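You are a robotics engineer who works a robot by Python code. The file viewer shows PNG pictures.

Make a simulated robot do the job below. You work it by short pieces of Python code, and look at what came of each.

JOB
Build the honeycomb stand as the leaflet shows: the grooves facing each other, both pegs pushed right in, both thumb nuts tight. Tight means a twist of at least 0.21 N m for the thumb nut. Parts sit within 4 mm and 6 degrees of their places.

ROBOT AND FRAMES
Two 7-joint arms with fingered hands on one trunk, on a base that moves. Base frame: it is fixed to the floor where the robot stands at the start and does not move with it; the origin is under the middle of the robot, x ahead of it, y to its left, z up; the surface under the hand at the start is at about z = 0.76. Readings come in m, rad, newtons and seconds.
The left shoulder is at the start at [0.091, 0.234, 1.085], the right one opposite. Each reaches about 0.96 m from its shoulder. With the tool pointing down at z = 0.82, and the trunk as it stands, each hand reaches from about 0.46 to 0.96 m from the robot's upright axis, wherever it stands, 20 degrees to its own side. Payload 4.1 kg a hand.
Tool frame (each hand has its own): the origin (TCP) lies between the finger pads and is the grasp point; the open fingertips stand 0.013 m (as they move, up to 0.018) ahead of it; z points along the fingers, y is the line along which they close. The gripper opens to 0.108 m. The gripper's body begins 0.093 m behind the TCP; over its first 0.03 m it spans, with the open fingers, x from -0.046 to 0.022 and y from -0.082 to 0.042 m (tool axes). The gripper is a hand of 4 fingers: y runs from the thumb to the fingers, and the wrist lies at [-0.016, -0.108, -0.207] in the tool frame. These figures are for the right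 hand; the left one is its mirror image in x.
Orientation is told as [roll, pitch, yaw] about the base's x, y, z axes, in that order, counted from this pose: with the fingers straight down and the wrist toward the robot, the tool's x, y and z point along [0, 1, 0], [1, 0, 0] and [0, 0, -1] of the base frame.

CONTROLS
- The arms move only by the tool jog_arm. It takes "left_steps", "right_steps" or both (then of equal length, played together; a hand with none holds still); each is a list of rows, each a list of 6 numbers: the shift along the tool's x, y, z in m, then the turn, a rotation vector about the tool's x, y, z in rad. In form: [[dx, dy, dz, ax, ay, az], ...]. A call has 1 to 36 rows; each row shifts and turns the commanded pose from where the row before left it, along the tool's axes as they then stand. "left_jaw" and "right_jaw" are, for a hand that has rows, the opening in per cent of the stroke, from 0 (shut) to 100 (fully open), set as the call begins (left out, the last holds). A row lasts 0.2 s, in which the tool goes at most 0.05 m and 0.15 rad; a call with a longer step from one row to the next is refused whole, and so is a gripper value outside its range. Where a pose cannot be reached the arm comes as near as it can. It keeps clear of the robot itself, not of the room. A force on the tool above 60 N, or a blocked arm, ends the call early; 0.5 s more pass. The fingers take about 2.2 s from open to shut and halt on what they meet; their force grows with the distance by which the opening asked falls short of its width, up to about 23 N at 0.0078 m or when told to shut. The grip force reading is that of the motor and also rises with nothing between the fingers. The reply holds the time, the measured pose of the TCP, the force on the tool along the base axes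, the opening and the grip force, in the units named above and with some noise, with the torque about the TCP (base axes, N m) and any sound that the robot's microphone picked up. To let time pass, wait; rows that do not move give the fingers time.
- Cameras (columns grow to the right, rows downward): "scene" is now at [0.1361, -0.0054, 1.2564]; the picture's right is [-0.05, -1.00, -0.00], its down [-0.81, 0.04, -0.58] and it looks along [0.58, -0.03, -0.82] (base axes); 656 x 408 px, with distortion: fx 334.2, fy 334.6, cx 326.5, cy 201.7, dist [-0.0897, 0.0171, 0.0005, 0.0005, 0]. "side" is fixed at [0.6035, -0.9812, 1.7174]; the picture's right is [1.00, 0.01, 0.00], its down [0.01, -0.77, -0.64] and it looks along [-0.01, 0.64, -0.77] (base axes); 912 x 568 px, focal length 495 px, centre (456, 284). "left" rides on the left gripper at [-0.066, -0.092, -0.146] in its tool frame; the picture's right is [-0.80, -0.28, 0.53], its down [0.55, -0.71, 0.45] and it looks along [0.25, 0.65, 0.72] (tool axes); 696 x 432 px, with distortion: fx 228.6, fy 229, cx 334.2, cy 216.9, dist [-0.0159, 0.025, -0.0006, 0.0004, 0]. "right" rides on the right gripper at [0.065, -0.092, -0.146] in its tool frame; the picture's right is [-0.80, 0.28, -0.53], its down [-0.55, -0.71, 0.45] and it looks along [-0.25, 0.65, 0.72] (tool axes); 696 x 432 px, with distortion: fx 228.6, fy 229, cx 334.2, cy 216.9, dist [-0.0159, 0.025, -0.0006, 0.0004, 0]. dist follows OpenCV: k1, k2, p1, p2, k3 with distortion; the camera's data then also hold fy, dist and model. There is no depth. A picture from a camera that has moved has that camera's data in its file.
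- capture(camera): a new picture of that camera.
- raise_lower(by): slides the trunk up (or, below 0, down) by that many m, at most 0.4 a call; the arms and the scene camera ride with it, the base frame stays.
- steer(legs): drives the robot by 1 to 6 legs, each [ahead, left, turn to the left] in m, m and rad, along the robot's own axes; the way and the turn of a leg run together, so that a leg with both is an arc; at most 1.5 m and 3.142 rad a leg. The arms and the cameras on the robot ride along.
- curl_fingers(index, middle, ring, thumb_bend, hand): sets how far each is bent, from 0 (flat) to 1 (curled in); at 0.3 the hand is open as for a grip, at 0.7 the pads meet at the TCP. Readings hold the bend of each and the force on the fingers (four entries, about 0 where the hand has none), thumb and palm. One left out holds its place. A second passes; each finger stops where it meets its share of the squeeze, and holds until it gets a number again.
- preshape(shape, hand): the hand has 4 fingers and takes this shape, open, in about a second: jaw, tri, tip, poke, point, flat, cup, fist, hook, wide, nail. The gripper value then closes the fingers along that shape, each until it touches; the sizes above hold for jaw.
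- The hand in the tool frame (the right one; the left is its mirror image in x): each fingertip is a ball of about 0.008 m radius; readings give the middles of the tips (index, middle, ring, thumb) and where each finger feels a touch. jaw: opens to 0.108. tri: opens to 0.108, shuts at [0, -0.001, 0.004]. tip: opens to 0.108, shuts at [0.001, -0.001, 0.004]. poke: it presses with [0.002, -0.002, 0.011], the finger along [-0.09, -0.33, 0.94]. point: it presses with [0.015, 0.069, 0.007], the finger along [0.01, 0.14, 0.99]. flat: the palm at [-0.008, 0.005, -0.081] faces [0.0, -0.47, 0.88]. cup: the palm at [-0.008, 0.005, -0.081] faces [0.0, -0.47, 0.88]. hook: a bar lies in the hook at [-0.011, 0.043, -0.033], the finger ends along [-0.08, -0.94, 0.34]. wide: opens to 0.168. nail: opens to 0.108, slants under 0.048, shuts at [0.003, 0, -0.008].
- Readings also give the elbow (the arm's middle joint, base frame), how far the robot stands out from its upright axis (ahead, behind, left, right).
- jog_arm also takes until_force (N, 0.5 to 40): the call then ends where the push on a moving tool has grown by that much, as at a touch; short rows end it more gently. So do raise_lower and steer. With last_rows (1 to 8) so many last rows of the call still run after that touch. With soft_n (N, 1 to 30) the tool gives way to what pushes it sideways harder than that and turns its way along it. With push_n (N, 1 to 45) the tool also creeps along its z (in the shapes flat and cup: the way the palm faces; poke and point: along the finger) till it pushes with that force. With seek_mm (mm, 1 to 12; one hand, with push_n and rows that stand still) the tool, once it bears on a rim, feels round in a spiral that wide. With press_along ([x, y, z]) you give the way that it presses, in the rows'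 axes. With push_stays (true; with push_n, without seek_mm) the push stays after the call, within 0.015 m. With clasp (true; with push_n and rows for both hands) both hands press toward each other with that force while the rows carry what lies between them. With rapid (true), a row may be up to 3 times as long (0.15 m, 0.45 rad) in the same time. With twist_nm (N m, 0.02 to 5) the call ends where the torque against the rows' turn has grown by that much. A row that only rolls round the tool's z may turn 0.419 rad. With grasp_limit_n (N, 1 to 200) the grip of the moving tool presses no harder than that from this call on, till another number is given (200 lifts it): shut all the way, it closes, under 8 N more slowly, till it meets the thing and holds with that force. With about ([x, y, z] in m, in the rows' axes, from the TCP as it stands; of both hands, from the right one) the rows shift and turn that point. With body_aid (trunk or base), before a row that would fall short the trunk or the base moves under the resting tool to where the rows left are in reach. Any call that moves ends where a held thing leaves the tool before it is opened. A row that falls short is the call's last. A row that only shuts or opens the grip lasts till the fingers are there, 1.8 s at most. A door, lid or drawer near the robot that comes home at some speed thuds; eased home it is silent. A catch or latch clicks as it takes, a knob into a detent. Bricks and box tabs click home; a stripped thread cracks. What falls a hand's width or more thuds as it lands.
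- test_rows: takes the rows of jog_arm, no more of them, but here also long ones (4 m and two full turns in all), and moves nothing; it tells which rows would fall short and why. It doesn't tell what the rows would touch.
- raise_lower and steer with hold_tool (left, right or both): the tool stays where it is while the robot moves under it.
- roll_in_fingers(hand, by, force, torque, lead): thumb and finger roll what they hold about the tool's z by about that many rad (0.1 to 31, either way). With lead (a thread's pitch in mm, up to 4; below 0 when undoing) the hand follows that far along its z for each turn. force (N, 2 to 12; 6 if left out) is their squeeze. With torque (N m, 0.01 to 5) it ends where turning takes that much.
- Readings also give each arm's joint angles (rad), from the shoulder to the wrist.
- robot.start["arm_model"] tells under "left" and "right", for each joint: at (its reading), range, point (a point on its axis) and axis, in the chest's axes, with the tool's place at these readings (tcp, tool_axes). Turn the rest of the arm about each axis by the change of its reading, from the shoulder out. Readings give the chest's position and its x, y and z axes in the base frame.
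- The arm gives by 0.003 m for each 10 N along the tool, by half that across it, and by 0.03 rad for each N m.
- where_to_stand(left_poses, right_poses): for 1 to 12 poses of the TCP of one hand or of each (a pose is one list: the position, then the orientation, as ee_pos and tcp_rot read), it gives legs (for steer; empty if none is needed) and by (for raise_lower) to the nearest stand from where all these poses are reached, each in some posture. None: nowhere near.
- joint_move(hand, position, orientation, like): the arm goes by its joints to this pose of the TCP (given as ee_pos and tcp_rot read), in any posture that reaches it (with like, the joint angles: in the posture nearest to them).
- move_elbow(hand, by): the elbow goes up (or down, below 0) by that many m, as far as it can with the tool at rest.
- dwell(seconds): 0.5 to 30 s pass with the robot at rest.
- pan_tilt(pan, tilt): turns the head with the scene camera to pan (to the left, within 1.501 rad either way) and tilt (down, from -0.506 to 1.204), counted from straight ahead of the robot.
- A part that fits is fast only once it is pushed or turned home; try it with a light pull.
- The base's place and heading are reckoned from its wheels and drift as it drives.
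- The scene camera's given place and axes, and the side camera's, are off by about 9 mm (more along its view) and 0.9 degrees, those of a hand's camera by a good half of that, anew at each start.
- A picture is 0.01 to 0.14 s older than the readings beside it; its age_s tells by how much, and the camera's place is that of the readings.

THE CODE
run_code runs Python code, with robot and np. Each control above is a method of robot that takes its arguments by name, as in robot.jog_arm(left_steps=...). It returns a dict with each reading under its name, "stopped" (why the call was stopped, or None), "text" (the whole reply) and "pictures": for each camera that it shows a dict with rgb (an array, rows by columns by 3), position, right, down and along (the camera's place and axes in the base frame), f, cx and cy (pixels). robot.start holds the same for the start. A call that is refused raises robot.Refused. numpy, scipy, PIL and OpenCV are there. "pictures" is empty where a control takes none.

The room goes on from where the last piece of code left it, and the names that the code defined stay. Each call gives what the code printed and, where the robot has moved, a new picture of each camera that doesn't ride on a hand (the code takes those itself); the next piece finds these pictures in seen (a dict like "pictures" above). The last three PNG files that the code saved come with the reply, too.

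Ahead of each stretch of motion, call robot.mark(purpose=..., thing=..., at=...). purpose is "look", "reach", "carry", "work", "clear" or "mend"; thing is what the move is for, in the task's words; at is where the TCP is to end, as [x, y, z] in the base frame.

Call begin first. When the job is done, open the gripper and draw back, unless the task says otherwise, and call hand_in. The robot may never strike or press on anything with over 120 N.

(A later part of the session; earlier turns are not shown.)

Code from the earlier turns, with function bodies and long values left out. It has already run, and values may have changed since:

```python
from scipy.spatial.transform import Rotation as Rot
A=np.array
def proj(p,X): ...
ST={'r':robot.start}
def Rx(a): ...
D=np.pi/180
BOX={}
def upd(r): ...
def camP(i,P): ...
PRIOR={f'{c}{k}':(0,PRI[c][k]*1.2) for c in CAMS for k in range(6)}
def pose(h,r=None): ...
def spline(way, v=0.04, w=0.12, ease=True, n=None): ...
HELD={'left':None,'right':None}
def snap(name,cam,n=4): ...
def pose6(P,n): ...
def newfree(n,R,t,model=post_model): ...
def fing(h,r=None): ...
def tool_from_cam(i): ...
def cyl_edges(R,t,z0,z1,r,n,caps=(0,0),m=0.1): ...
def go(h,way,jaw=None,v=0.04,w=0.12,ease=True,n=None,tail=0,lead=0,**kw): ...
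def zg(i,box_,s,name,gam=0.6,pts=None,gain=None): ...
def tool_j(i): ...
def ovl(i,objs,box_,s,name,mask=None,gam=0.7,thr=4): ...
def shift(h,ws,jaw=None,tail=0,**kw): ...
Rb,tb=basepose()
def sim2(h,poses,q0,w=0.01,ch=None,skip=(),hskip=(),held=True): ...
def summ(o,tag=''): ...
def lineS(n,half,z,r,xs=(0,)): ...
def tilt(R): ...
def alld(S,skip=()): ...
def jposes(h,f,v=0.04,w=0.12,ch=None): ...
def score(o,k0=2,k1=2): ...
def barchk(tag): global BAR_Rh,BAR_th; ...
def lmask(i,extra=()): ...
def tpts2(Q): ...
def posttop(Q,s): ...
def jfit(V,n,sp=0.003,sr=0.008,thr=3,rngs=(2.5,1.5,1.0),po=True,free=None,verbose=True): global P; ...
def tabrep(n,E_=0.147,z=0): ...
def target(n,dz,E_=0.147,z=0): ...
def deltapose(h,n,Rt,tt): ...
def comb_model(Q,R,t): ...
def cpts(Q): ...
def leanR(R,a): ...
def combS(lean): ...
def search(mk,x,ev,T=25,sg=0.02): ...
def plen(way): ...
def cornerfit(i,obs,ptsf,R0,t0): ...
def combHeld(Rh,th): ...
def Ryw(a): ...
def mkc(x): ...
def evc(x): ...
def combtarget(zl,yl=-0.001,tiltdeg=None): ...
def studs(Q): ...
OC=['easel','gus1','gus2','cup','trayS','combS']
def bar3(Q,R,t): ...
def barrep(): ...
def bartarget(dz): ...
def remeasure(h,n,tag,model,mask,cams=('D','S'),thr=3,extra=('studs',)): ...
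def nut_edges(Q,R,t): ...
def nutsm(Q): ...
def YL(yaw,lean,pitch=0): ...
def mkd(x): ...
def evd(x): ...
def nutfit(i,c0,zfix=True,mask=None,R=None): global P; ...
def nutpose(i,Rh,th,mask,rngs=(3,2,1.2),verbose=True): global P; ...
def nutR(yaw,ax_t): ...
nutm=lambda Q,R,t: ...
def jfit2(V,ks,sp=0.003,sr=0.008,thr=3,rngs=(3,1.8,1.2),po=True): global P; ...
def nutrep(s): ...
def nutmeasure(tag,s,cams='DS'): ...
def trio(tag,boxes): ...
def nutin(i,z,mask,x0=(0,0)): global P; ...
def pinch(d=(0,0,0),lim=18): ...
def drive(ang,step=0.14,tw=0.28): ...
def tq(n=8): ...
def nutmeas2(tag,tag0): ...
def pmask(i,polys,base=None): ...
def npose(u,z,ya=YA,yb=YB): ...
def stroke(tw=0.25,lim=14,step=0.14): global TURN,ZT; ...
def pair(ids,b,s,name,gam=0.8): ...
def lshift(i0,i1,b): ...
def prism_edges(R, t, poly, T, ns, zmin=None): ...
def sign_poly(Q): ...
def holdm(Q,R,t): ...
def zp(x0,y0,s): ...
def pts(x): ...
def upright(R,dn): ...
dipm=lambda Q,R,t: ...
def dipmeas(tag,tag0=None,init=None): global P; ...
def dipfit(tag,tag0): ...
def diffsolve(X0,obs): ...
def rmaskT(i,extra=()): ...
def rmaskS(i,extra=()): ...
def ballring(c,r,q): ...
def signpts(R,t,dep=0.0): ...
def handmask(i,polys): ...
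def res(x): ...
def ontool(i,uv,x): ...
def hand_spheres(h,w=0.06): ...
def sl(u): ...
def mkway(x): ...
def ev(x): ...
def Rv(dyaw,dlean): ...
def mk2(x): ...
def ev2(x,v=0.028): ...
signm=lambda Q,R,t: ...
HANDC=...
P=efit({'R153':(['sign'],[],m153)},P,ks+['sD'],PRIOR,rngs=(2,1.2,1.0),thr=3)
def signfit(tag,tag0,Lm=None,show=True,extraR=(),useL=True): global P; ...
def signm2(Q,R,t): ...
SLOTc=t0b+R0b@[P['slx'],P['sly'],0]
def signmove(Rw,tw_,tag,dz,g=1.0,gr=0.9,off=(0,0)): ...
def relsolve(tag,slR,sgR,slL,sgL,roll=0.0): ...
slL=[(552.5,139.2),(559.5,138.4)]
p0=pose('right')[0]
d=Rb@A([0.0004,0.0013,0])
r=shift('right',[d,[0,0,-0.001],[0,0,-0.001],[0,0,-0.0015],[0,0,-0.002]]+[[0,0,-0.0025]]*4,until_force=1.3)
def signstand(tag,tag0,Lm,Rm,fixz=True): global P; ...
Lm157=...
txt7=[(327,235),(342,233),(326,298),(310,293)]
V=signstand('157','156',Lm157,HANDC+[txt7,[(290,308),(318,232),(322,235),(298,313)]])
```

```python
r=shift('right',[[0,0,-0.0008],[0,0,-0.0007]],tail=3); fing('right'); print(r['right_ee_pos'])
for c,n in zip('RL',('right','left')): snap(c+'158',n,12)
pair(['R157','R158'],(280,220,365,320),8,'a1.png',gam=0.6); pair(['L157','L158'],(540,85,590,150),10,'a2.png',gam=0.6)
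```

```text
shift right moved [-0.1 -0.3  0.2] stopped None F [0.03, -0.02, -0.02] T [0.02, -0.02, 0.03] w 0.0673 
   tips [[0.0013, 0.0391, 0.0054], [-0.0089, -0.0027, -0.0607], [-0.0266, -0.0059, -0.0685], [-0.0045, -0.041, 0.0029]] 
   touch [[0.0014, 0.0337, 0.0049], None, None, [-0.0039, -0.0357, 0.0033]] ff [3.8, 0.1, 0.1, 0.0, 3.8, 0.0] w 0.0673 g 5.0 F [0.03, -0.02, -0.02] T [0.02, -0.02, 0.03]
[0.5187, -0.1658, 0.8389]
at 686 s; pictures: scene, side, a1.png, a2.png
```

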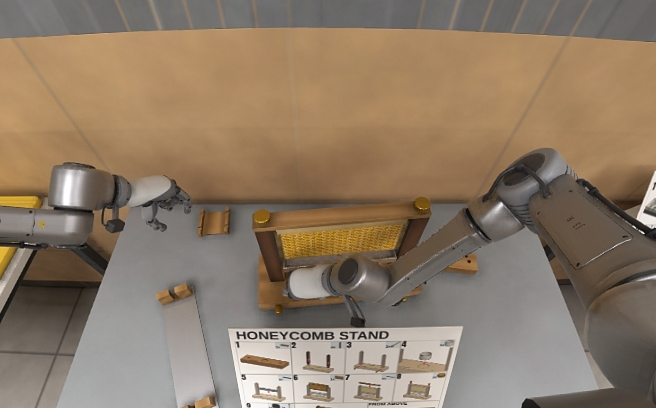

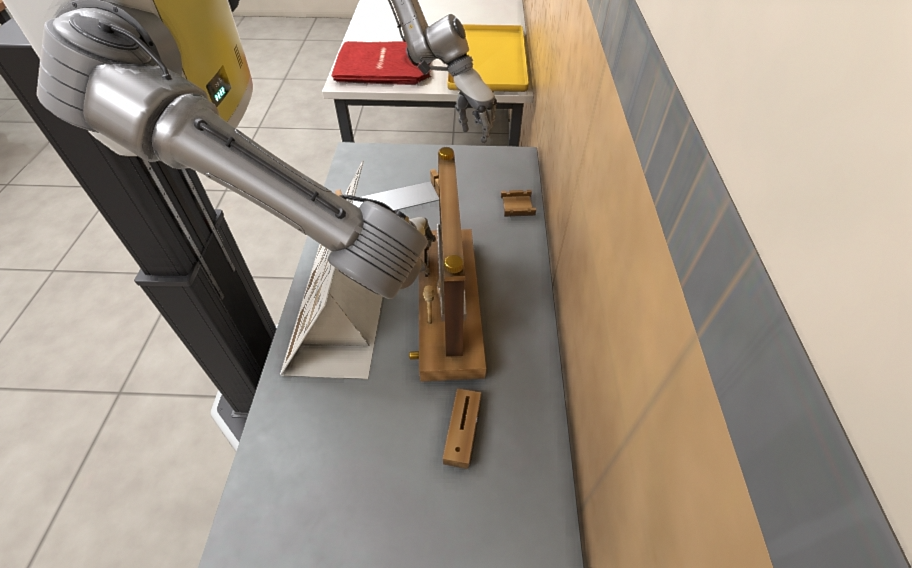

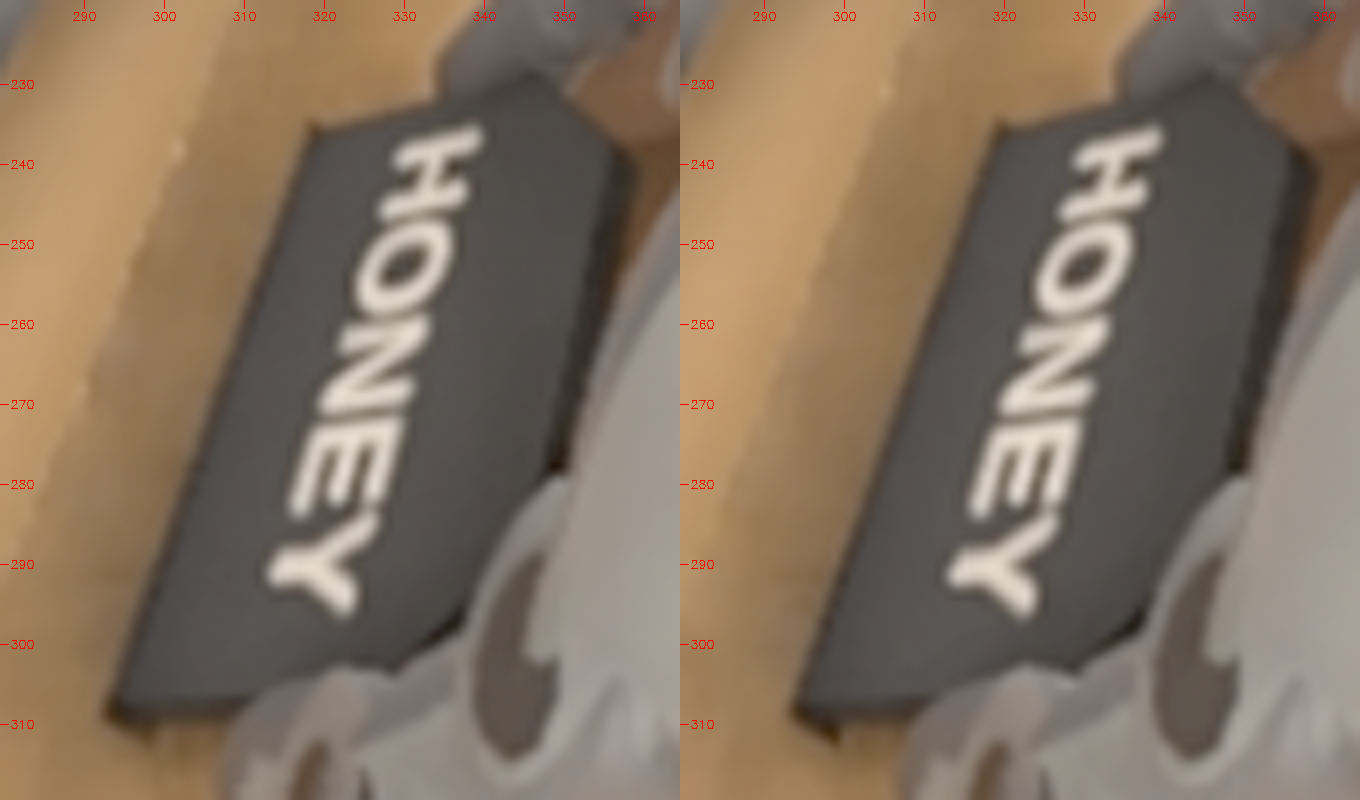

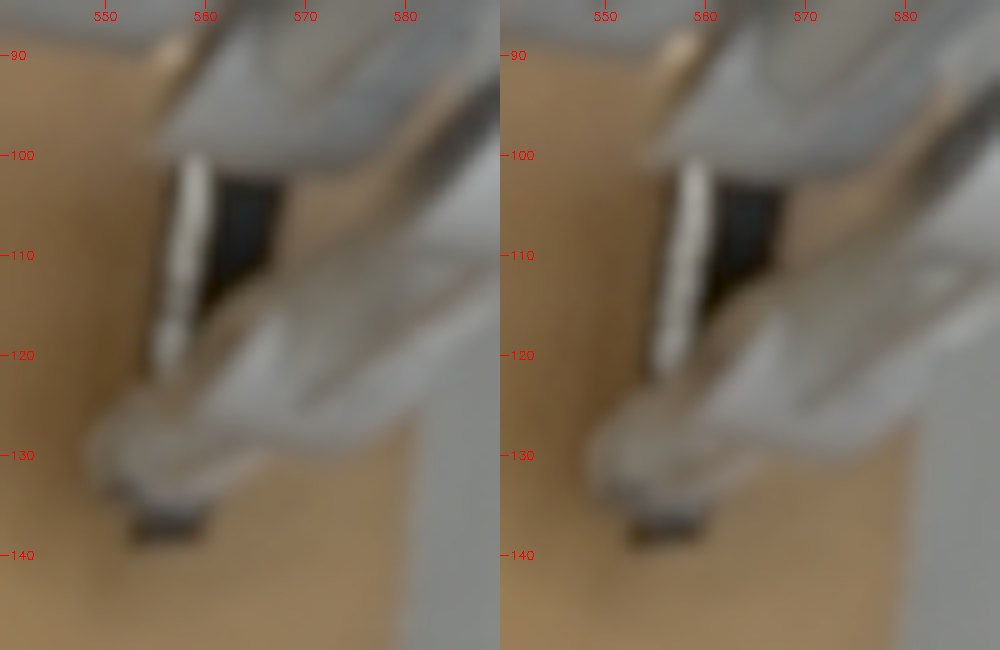

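```python
p,R=pose('right'); robot.mark(purpose='work',thing='HONEY sign',at=[float(x) for x in p-[0,0,0.001]])
r=upd(robot.jog_arm(right_steps=[[0]*6]*4,push_n=1.5,press_along=[float(x) for x in R.T@A([0,0,-1.])])); print(r['stopped'],r['time'],r['right_ee_pos'],r.get('right_mean force')); fing('right')
for c,n in zip('RL',('right','left')): snap(c+'159',n,12)
pair(['R158','R159'],(280,220,365,320),8,'a1.png',gam=0.6); pair(['L158','L159'],(540,85,590,150),10,'a2.png',gam=0.6)
```

```text
None 686.6 [0.5189, -0.1662, 0.839] [0.13, -0.44, 0.62]
   tips [[0.0013, 0.0391, 0.0054], [-0.0089, -0.0027, -0.0607], [-0.0266, -0.0059, -0.0685], [-0.0045, -0.0423, 0.0035]] 
   touch [[-0.0007, 0.0337, 0.0047], None, None, [-0.0038, -0.0352, 0.0029]] ff [3.7, 0.0, 0.0, 0.0, 3.9, 0.1] w 0.0673 g 4.6 F [0.13, -0.44, 0.62] T [0.06, -0.05, 0.0]
at 687 s; pictures: scene, side, a1.png, a2.png
```

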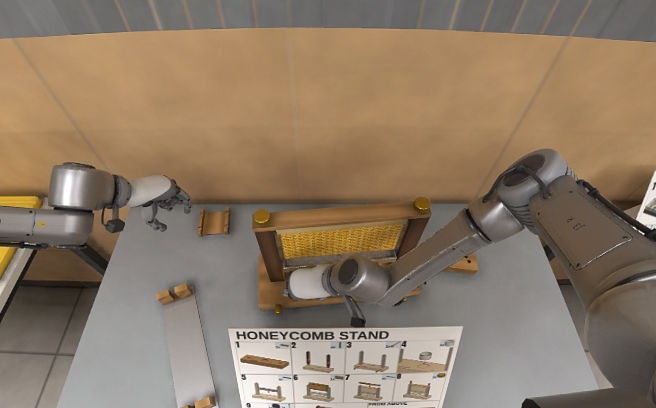

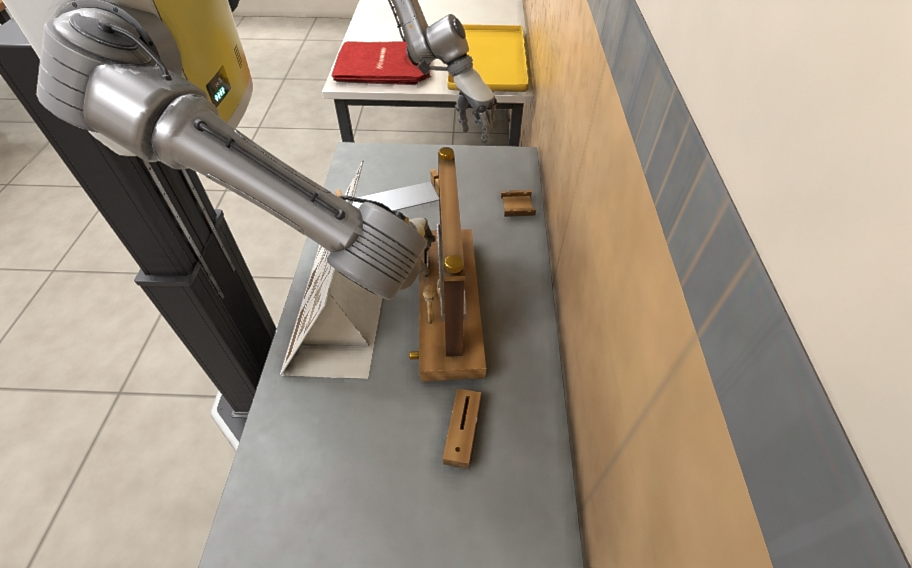

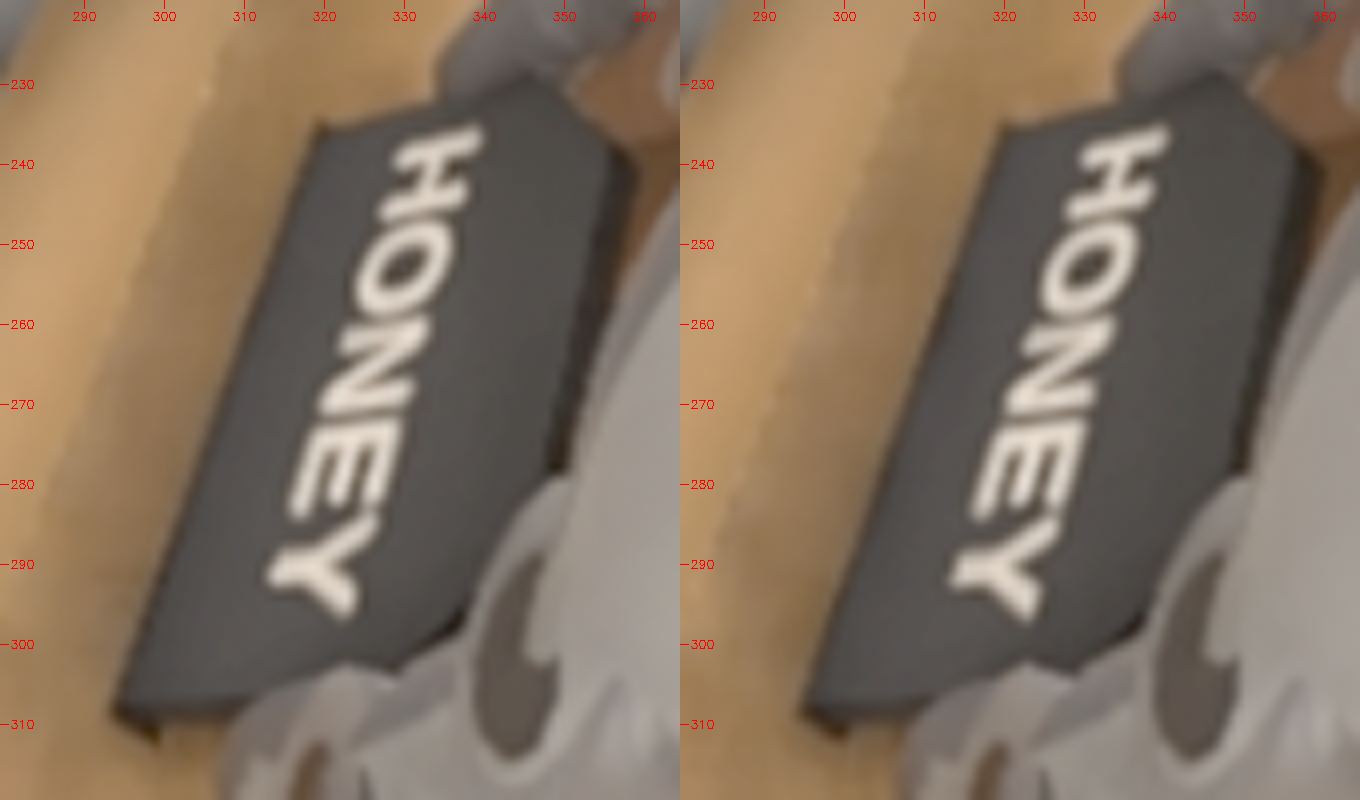

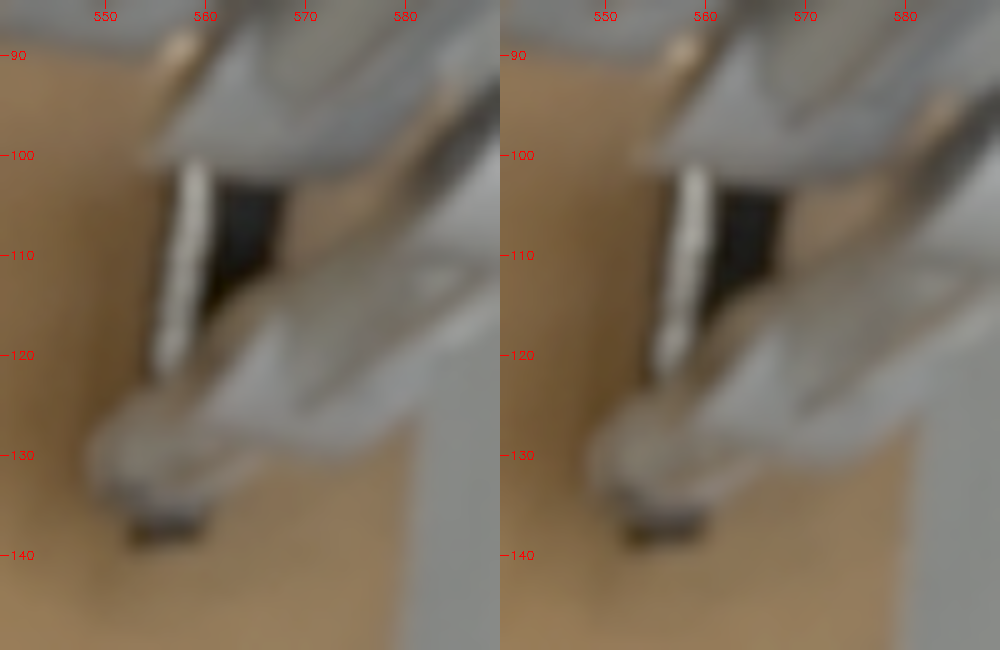

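```python
robot.mark(purpose='clear',thing='HONEY sign',at=[0.51,-0.18,0.92])
r=upd(robot.jog_arm(right_steps=[[0]*6]*4,right_jaw=82)); print(r['stopped'],r['time'],r.get('sound'),r['right_ee_pos']); fing('right'); HELD['right']=None
for c,n in zip('RL',('right','left')): snap(c+'160',n,12)
pair(['R159','R160'],(280,210,365,340),6,'a1.png',gam=0.6); pair(['L159','L160'],(520,65,600,160),8,'a2.png',gam=0.6)
```

```text
None 688.5 None [0.519, -0.1662, 0.8386]
   tips [[-0.0006, 0.0516, 0.0057], [-0.0089, -0.0039, -0.0518], [-0.0273, -0.008, -0.0604], [-0.0061, -0.0517, 0.0034]] 
   touch None ff [0.0, 0.1, 0.1, 0.1, 0.0, 0.0] w 0.0913 g 0.1 F [0.05, -0.11, 0.41] T [0.01, -0.01, 0.01]
at 689 s; pictures: scene, side, a1.png, a2.png
```

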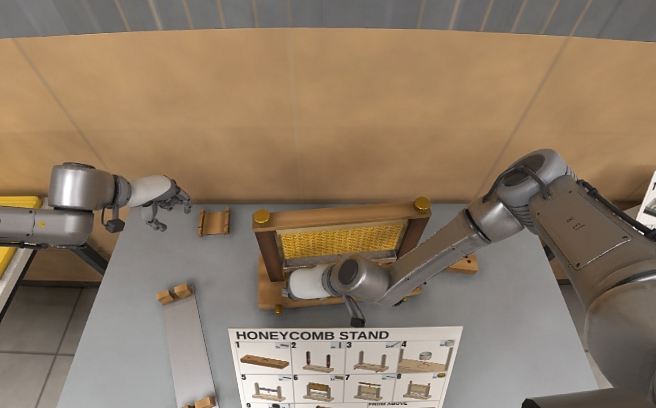

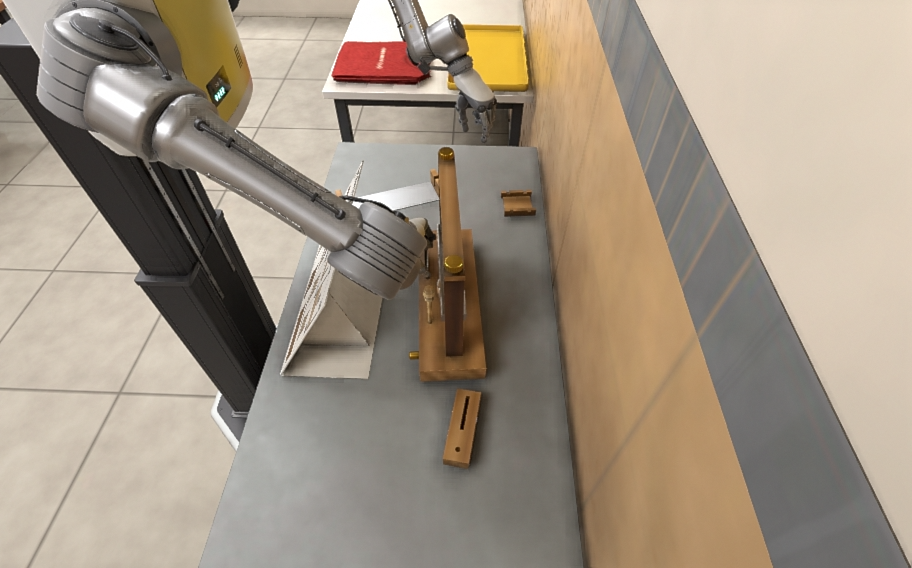

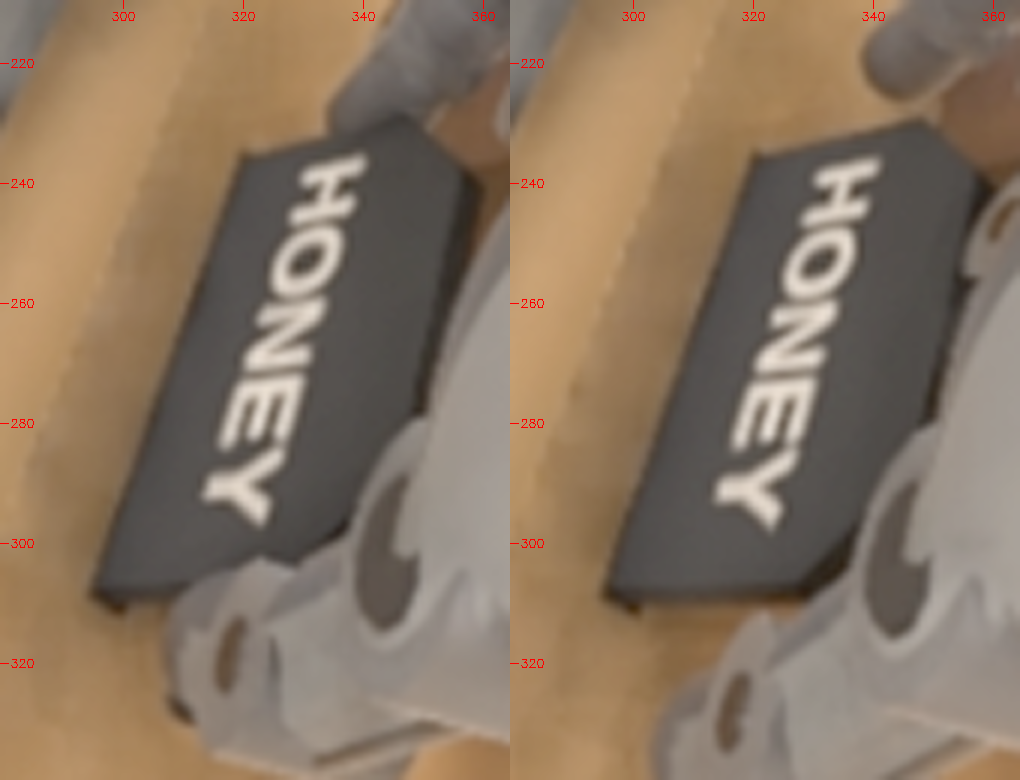

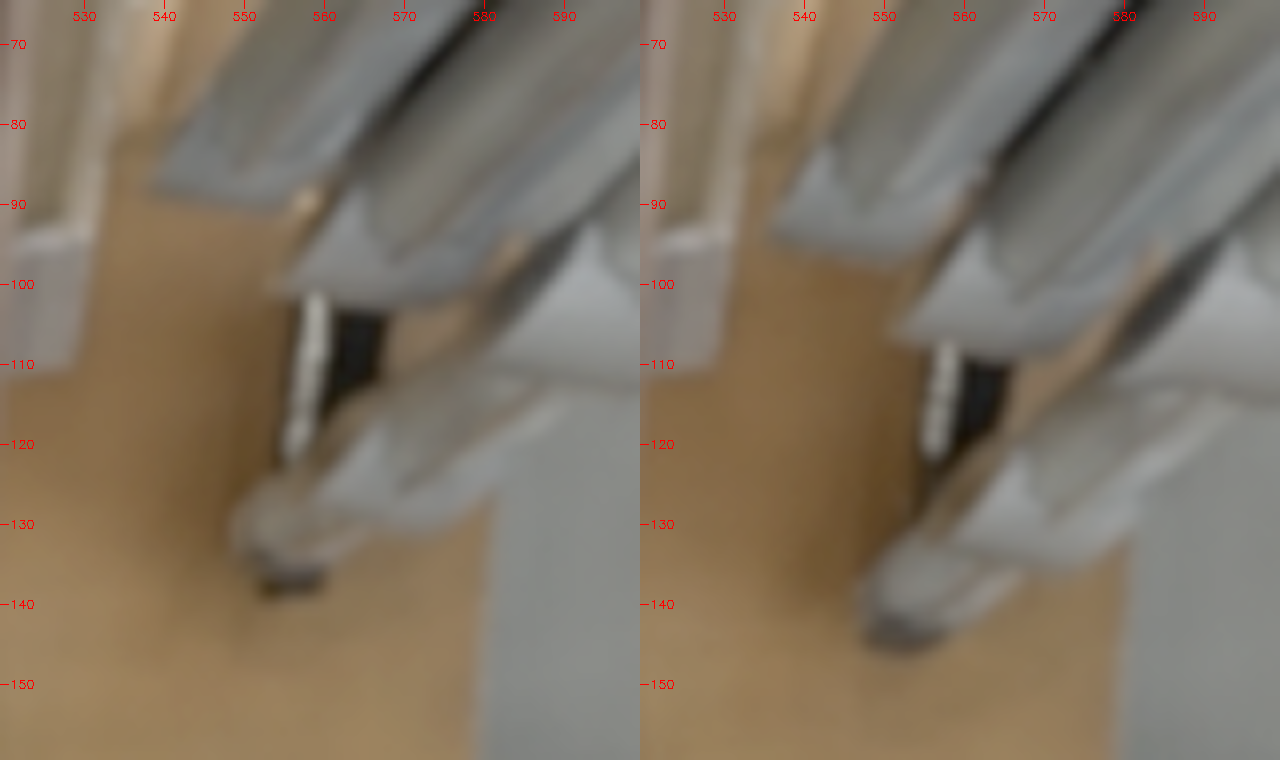

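```python
BOX['signS']=(SLOTc+[0,0,0.023],A([0.003,0.035,0.023]),Rb)
pr,Rr=pose('right'); qr=A(ST['r']['right_joint angles'])
RDp=YL(97,20); gd=A([-0.001,-0.001,0.0035]); pdg=A([0.5364,-0.335,0.9065])-RDp@gd
wayC=[(pr+[-0.003,0,0.036],Rr),(A([0.512,-0.176,0.912]),Rv(0.04,0.11)),(A([0.506,-0.21,0.955]),Rv(0.03,0.14))]
wayD=[(A([0.508,-0.29,0.972]),YL(96,18)),(pdg+[-0.012,0,0.042],RDp)]
psC=spline([(pr,Rr)]+wayC+wayD,0.025,0.06)
o=sim2('right',psC,qr,w=0.088,hskip=('table','base')); summ(o)
for x_,p_ in zip(o,psC): print(np.round(p_[0],3),np.round(x_[0],2),x_[2],x_[3])
o2=sim2('right',spline([psC[-1],(pdg,RDp)],0.015,0.06),o[-1][0],w=0.046,hskip=('table','base','dipperS')); summ(o2)
```

```text
13 arm (0.044, 'easel', 0) hand (0.005, 'trayS', 0) held (9, None, 0) bad [] marg 0.38 dq 0.07 q [ 1.13  1.06 -2.08  2.   -0.52 -0.17  1.03] elb [ 0.43 -0.7   1.37]
[ 0.518 -0.166  0.849] [ 1.08  0.51 -2.14  1.7  -0.43 -0.5   1.24] (0.044, 'easel') (0.005, 'trayS')
[ 0.517 -0.166  0.868] [ 1.12  0.52 -2.16  1.76 -0.4  -0.53  1.24] (0.045, 'easel') (0.009, 'signS')
[ 0.515 -0.168  0.889] [ 1.18  0.55 -2.16  1.82 -0.38 -0.49  1.24] (0.054, 'easel') (0.02, 'easel')
[ 0.512 -0.175  0.91 ] [ 1.22  0.6  -2.16  1.86 -0.36 -0.42  1.25] (0.053, 'barS') (0.022, 'easel')
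[ 0.509 -0.186  0.93 ] [ 1.26  0.64 -2.18  1.93 -0.34 -0.41  1.24] (0.061, 'barS') (0.026, 'combS')
[ 0.507 -0.201  0.949] [ 1.29  0.7  -2.18  2.   -0.32 -0.41  1.23] (0.073, 'barS') (0.029, 'combS')
[ 0.506 -0.219  0.959] [ 1.3   0.76 -2.19  2.03 -0.33 -0.39  1.2 ] (0.078, 'nutR') (0.031, 'combS')
[ 0.506 -0.242  0.965] [ 1.29  0.82 -2.19  2.06 -0.35 -0.37  1.15] (0.082, 'nutR') (0.034, 'barS')
[ 0.507 -0.266  0.97 ] [ 1.28  0.89 -2.19  2.08 -0.38 -0.34  1.11] (0.085, 'nutR') (0.035, 'dipperS')
[ 0.508 -0.289  0.972] [ 1.26  0.96 -2.18  2.09 -0.41 -0.3   1.07] (0.088, 'nutR') (0.037, 'dipperS')
[ 0.512 -0.31   0.967] [ 1.22  1.01 -2.16  2.07 -0.46 -0.25  1.05] (0.085, 'nutR') (0.033, 'dipperS')
[ 0.518 -0.326  0.958] [ 1.16  1.05 -2.11  2.03 -0.5  -0.2   1.04] (0.079, 'nutR') (0.032, 'combS')
[ 0.522 -0.334  0.951] [ 1.13  1.06 -2.08  2.   -0.52 -0.17  1.03] (0.073, 'nutR') (0.029, 'combS')
 5 arm (0.043, 'nutR', 4) hand (0.012, 'trayS', 4) held (9, None, 0) bad [] marg 0.50 dq 0.04 q [ 1.01  1.01 -1.98  1.86 -0.54 -0.11  1.  ] elb [ 0.42 -0.69  1.33]
at 689 s; pictures: none, as the robot has not moved
```

```python
wayC[0]=(pr+[-0.005,0,0.036],Rr)
r=go('right',wayC+wayD,v=0.022,w=0.06,tail=1)
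for c,n in zip('RLDS',('right','left','side','scene')): snap(c+'161',n,12)
zg('R161',(220,150,400,340),5,'a1.png',gam=0.8)
trio('161',[('L',(530,0,610,150),4),('D',(405,240,455,330),6),('S',(280,240,400,310),7)])
```

```text
go right 15 rows; stopped None err [ 0.1 -1.4 -2.6] [-0.3  0.1  0. ] F [1.2, 0.2, -0.4] w 0.0913 q [1.152, 1.056, -2.103, 1.993, -0.572, -0.169, 1.096] elb [0.4316, -0.7034, 1.37]  clr (0.075, 'nutR')
at 692 s; pictures: scene, side, a1.png, a.png, b.png
```

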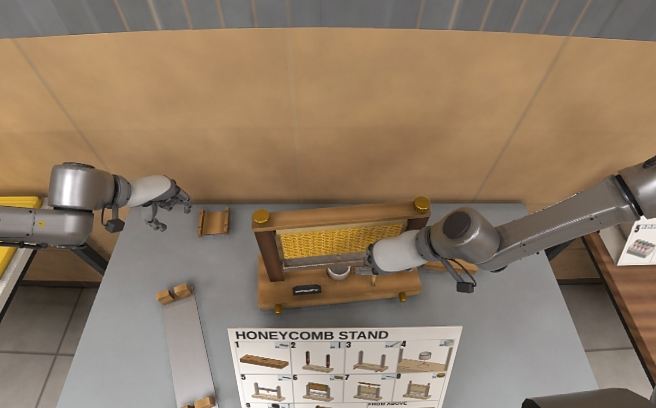

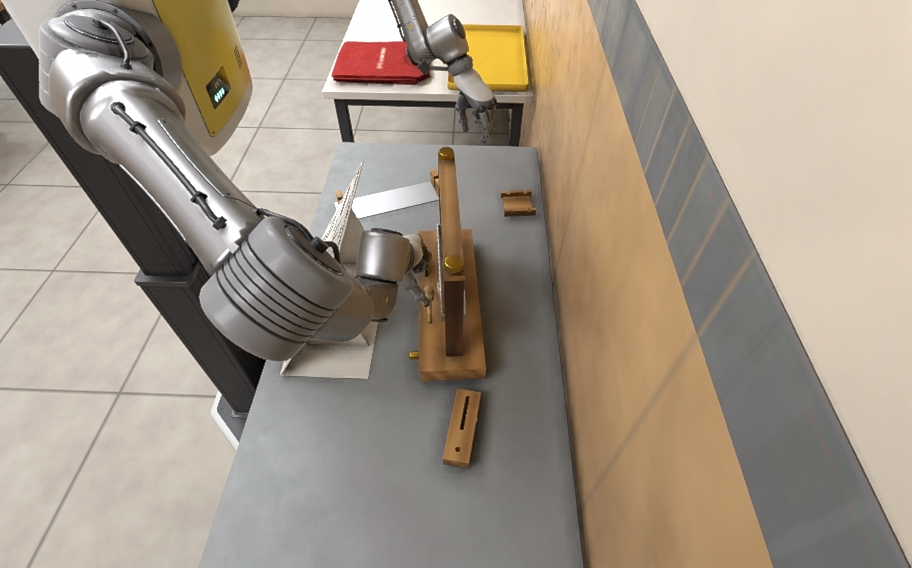

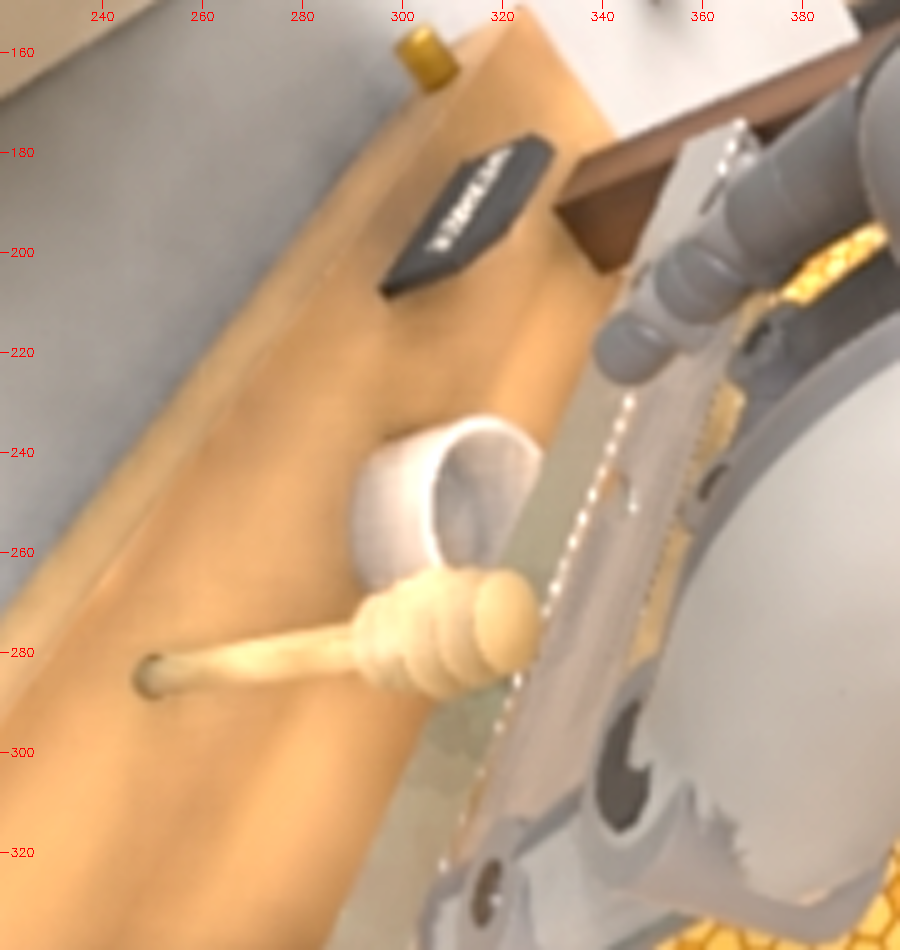

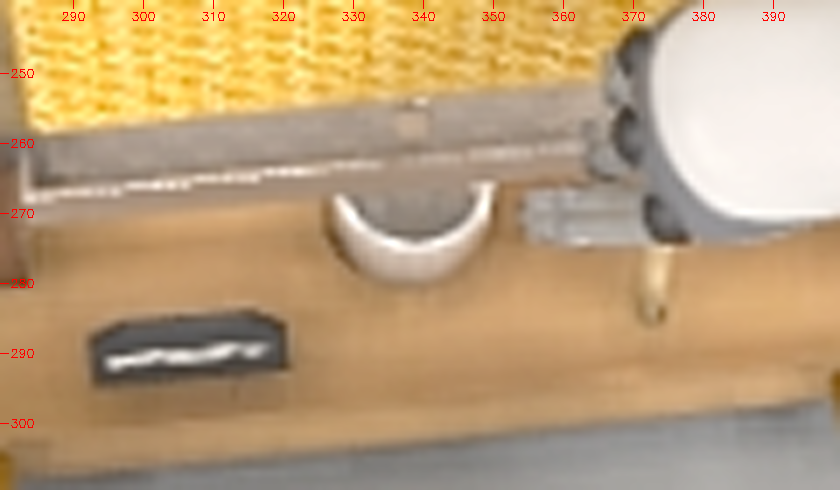

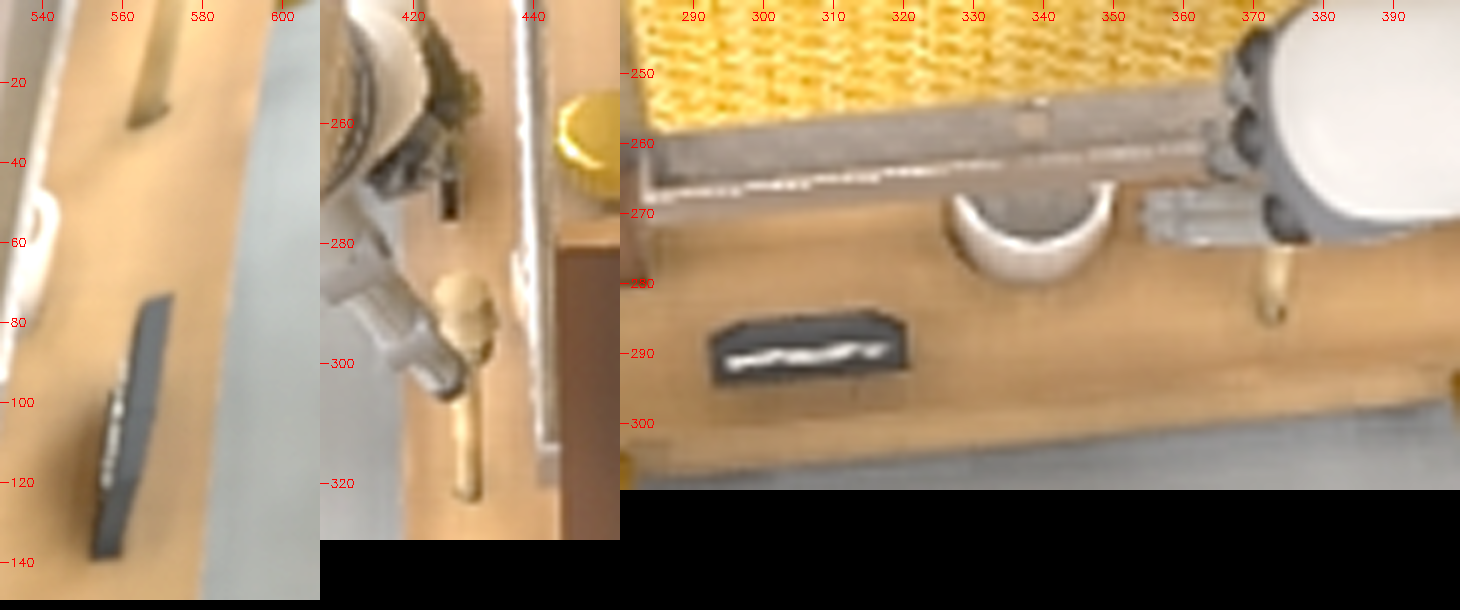

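```python
V=signstand('161','157',[[(553,97),(561,97),(559,124),(553,124)]],None)
ovl('L161',['sign','based'],(540,65,590,150),10,'a1.png',mask=V['L161'][2])
dipS=lambda Q,R,t:(cyl_edges(R,t,0.004,0.072,0.0045,24,m=0.03),[])
def dipstand(tag,tag0,mR,mD,mS,rngs=(3,1.8,1.0)):
    for c in 'RLDS':
        for k in range(6): P.setdefault(f'j{c}{tag}_{k}',0.); P[f'j{c}{tag}_{k}']=P.get(f'j{c}{tag0}_{k}',0.)
    R0_,t0_=pose6(P,'dipS') if 'dipS_x' in P else (Rx(-0.06),A([0.536,-0.3378,0.811]))
    ks=newfree('dipS',R0_,t0_,dipS); OBd=['dipS','based','PoL','PoR']
    V={'R'+tag:(OBd,OC,rmaskS('R'+tag,extra=mR)),'L'+tag:(OBd,OC,lmask('L'+tag)),'D'+tag:(OBd,OC,pmask('D'+tag,mD)),'S'+tag:(OBd,OC,pmask('S'+tag,mS))}
    jfit2(V,[ks[0],ks[1],ks[3],ks[4]],po=False,rngs=rngs,thr=2)
    R,t=pose6(P,'dipS'); print('foot-hole',np.round((t-A([0.536,-0.3383,0.811]))*1e3,1),'axis',np.round(R[:,2],3),'lean',np.degrees(np.arccos(R[2,2])).round(2)); return V
V=dipstand('161','148',[[(290,258),(330,258),(330,292),(290,292)]],[[(400,240),(440,240),(440,302),(428,306),(400,306)]],[[(350,230),(420,230),(420,275),(350,276)]])
ovl('R161',['dipS','based'],(235,250,335,305),12,'a2.png',mask=V['R161'][2])
R,t=pose6(P,'dipS'); cR=camP('R161',P)
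for s_ in (0.09,0.095,0.10): print(s_,np.round(proj(cR,t+R[:,2]*s_)[0],1))
```

```text
{'L161': (293, 0.14)}
sign_x=0.5196(0.2) sign_y=-0.1688(1.0) sign_z=0.8126(1.8) sign_a=0.0002(5.0) sign_b=0.0021(6.7) sign_c=-0.0077(4.4)
{'L161': [-0.3, -1.8, 0.8, 1.2, 1.4, -2.5]}
origin - slot [-0.32 -0.1   1.61] rot deg [ 0.02  0.12 -0.44]
{'R161': (360, 0.16), 'L161': (270, 0.17), 'D161': (380, 0.14), 'S161': (365, 0.18)}
dipS_x=0.5366(0.2) dipS_y=-0.3378(0.3) dipS_a=-0.0206(8.6) dipS_b=0.0100(7.0)
{'R161': [0.6, -3.4, 0.4, 0.1, -3.3, -2.0], 'L161': [-0.3, -1.8, 0.8, 1.2, 1.3, -2.6], 'D161': [6.1, -2.6, -3.3, -1.8, -5.3, -0.9], 'S161': [-4.6, -1.2, 1.9, -1.1, 4.4, -2.2]}
foot-hole [0.6 0.5 0. ] axis [0.01  0.081 0.997] lean 4.65
0.09 [305.7 275.4]
0.095 [309.4 274.7]
0.1 [313.3 274. ]
at 692 s; pictures: a1.png, a2.png
```

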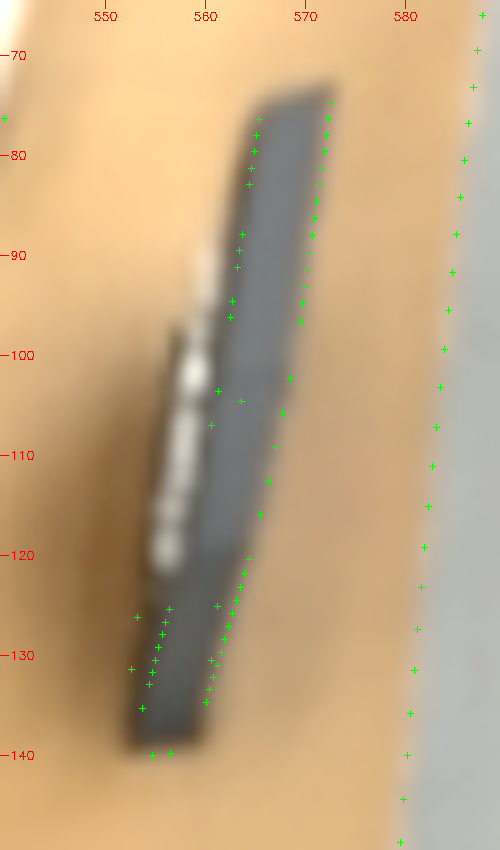

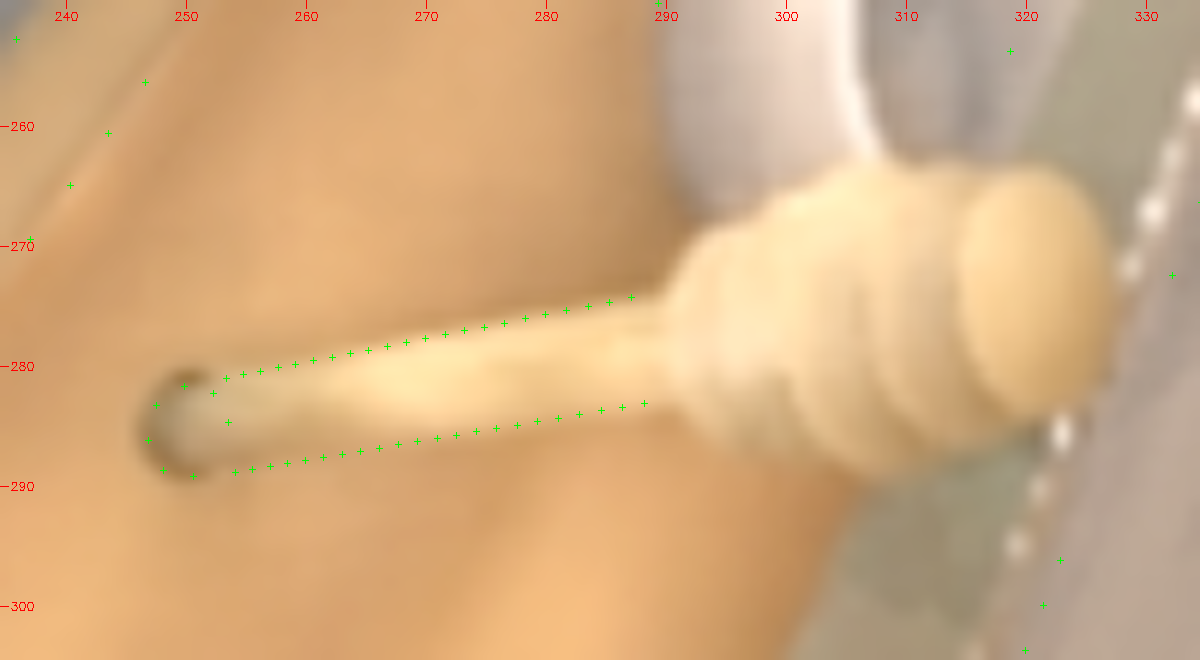

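```python
p,R=pose('right'); pj,Rj=tool_j('R161'); print(np.round((pj-p)*1e3,1))
gd=A([-0.0008,-0.001,0.0035]); tgt=A([0.5366,-0.3378,0.9055])-RDp@gd; p1=tgt-(pj-p)
robot.mark(purpose='mend',thing='dipper',at=[float(x) for x in p1])
r=go('right',[(p+(p1-p)*0.5+[0.002,0,0.004],RDp),(p1,RDp)],jaw=54,v=0.012,w=0.05,tail=1); fing('right')
for c,n in zip('RLDS',('right','left','side','scene')): snap(c+'162',n,12)
V=dipstand('162','161',[[(305,240),(360,240),(360,292),(305,292)]],[[(400,240),(440,240),(440,303),(432,311),(400,311)]],[[(350,230),(420,230),(420,279),(350,280)]])
pj,Rj=tool_j('R162'); R,t=pose6(P,'dipS'); print('head in tool',np.round(Rj.T@(t+R[:,2]*0.0945-pj)*1e3,1),'plumb in tool',np.round(Rj.T@(A([0.5362,-0.3381,0.9055])-pj)*1e3,1))
ovl('R162',['dipS','based'],(245,200,385,335),7,'a1.png',mask=V['R162'][2])
```

```text
[-2.2  0.5  1.1]
  go right 7 rows; stopped None err [-0.4  2.   1.6] [ 0.2 -0.1  0.1] F [0.4, -0.2, 0.2] w 0.061 q [1.014, 1.012, -1.983, 1.857, -0.595, -0.101, 1.056] elb [0.4203, -0.6961, 1.3226]  clr (0.045, 'nutR')
   tips [[0.0005, 0.0356, 0.0045], [-0.0106, -0.0043, -0.0511], [-0.0273, -0.008, -0.0604], [-0.0045, -0.0396, 0.0032]] 
   touch None ff [0.0, 0.0, 0.0, 0.1, 0.1, 0.0] w 0.061 g 0.0 F [0.4, -0.2, 0.2] T [-0.02, -0.03, -0.03]
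{'R162': (372, 0.18), 'L162': (270, 0.17), 'D162': (361, 0.13), 'S162': (356, 0.15)}
dipS_x=0.5367(0.2) dipS_y=-0.3368(0.3) dipS_a=0.0293(13.0) dipS_b=-0.0079(10.2)
{'R162': [0.1, -2.6, 0.3, -1.9, -2.5, 0.4], 'L162': [-0.3, -1.8, 0.6, 1.1, 1.2, -2.5], 'D162': [6.1, -2.5, -3.1, -1.8, -5.2, -0.8], 'S162': [-3.8, -0.1, 1.8, 0.1, 3.6, -1.8]}
foot-hole [0.7 1.5 0. ] axis [0.002 0.051 0.999] lean 2.94
head in tool [-1.6  3.6  4.4] plumb in tool [-0.3 -2.4  3.8]
at 694 s; pictures: scene, side, a1.png
```

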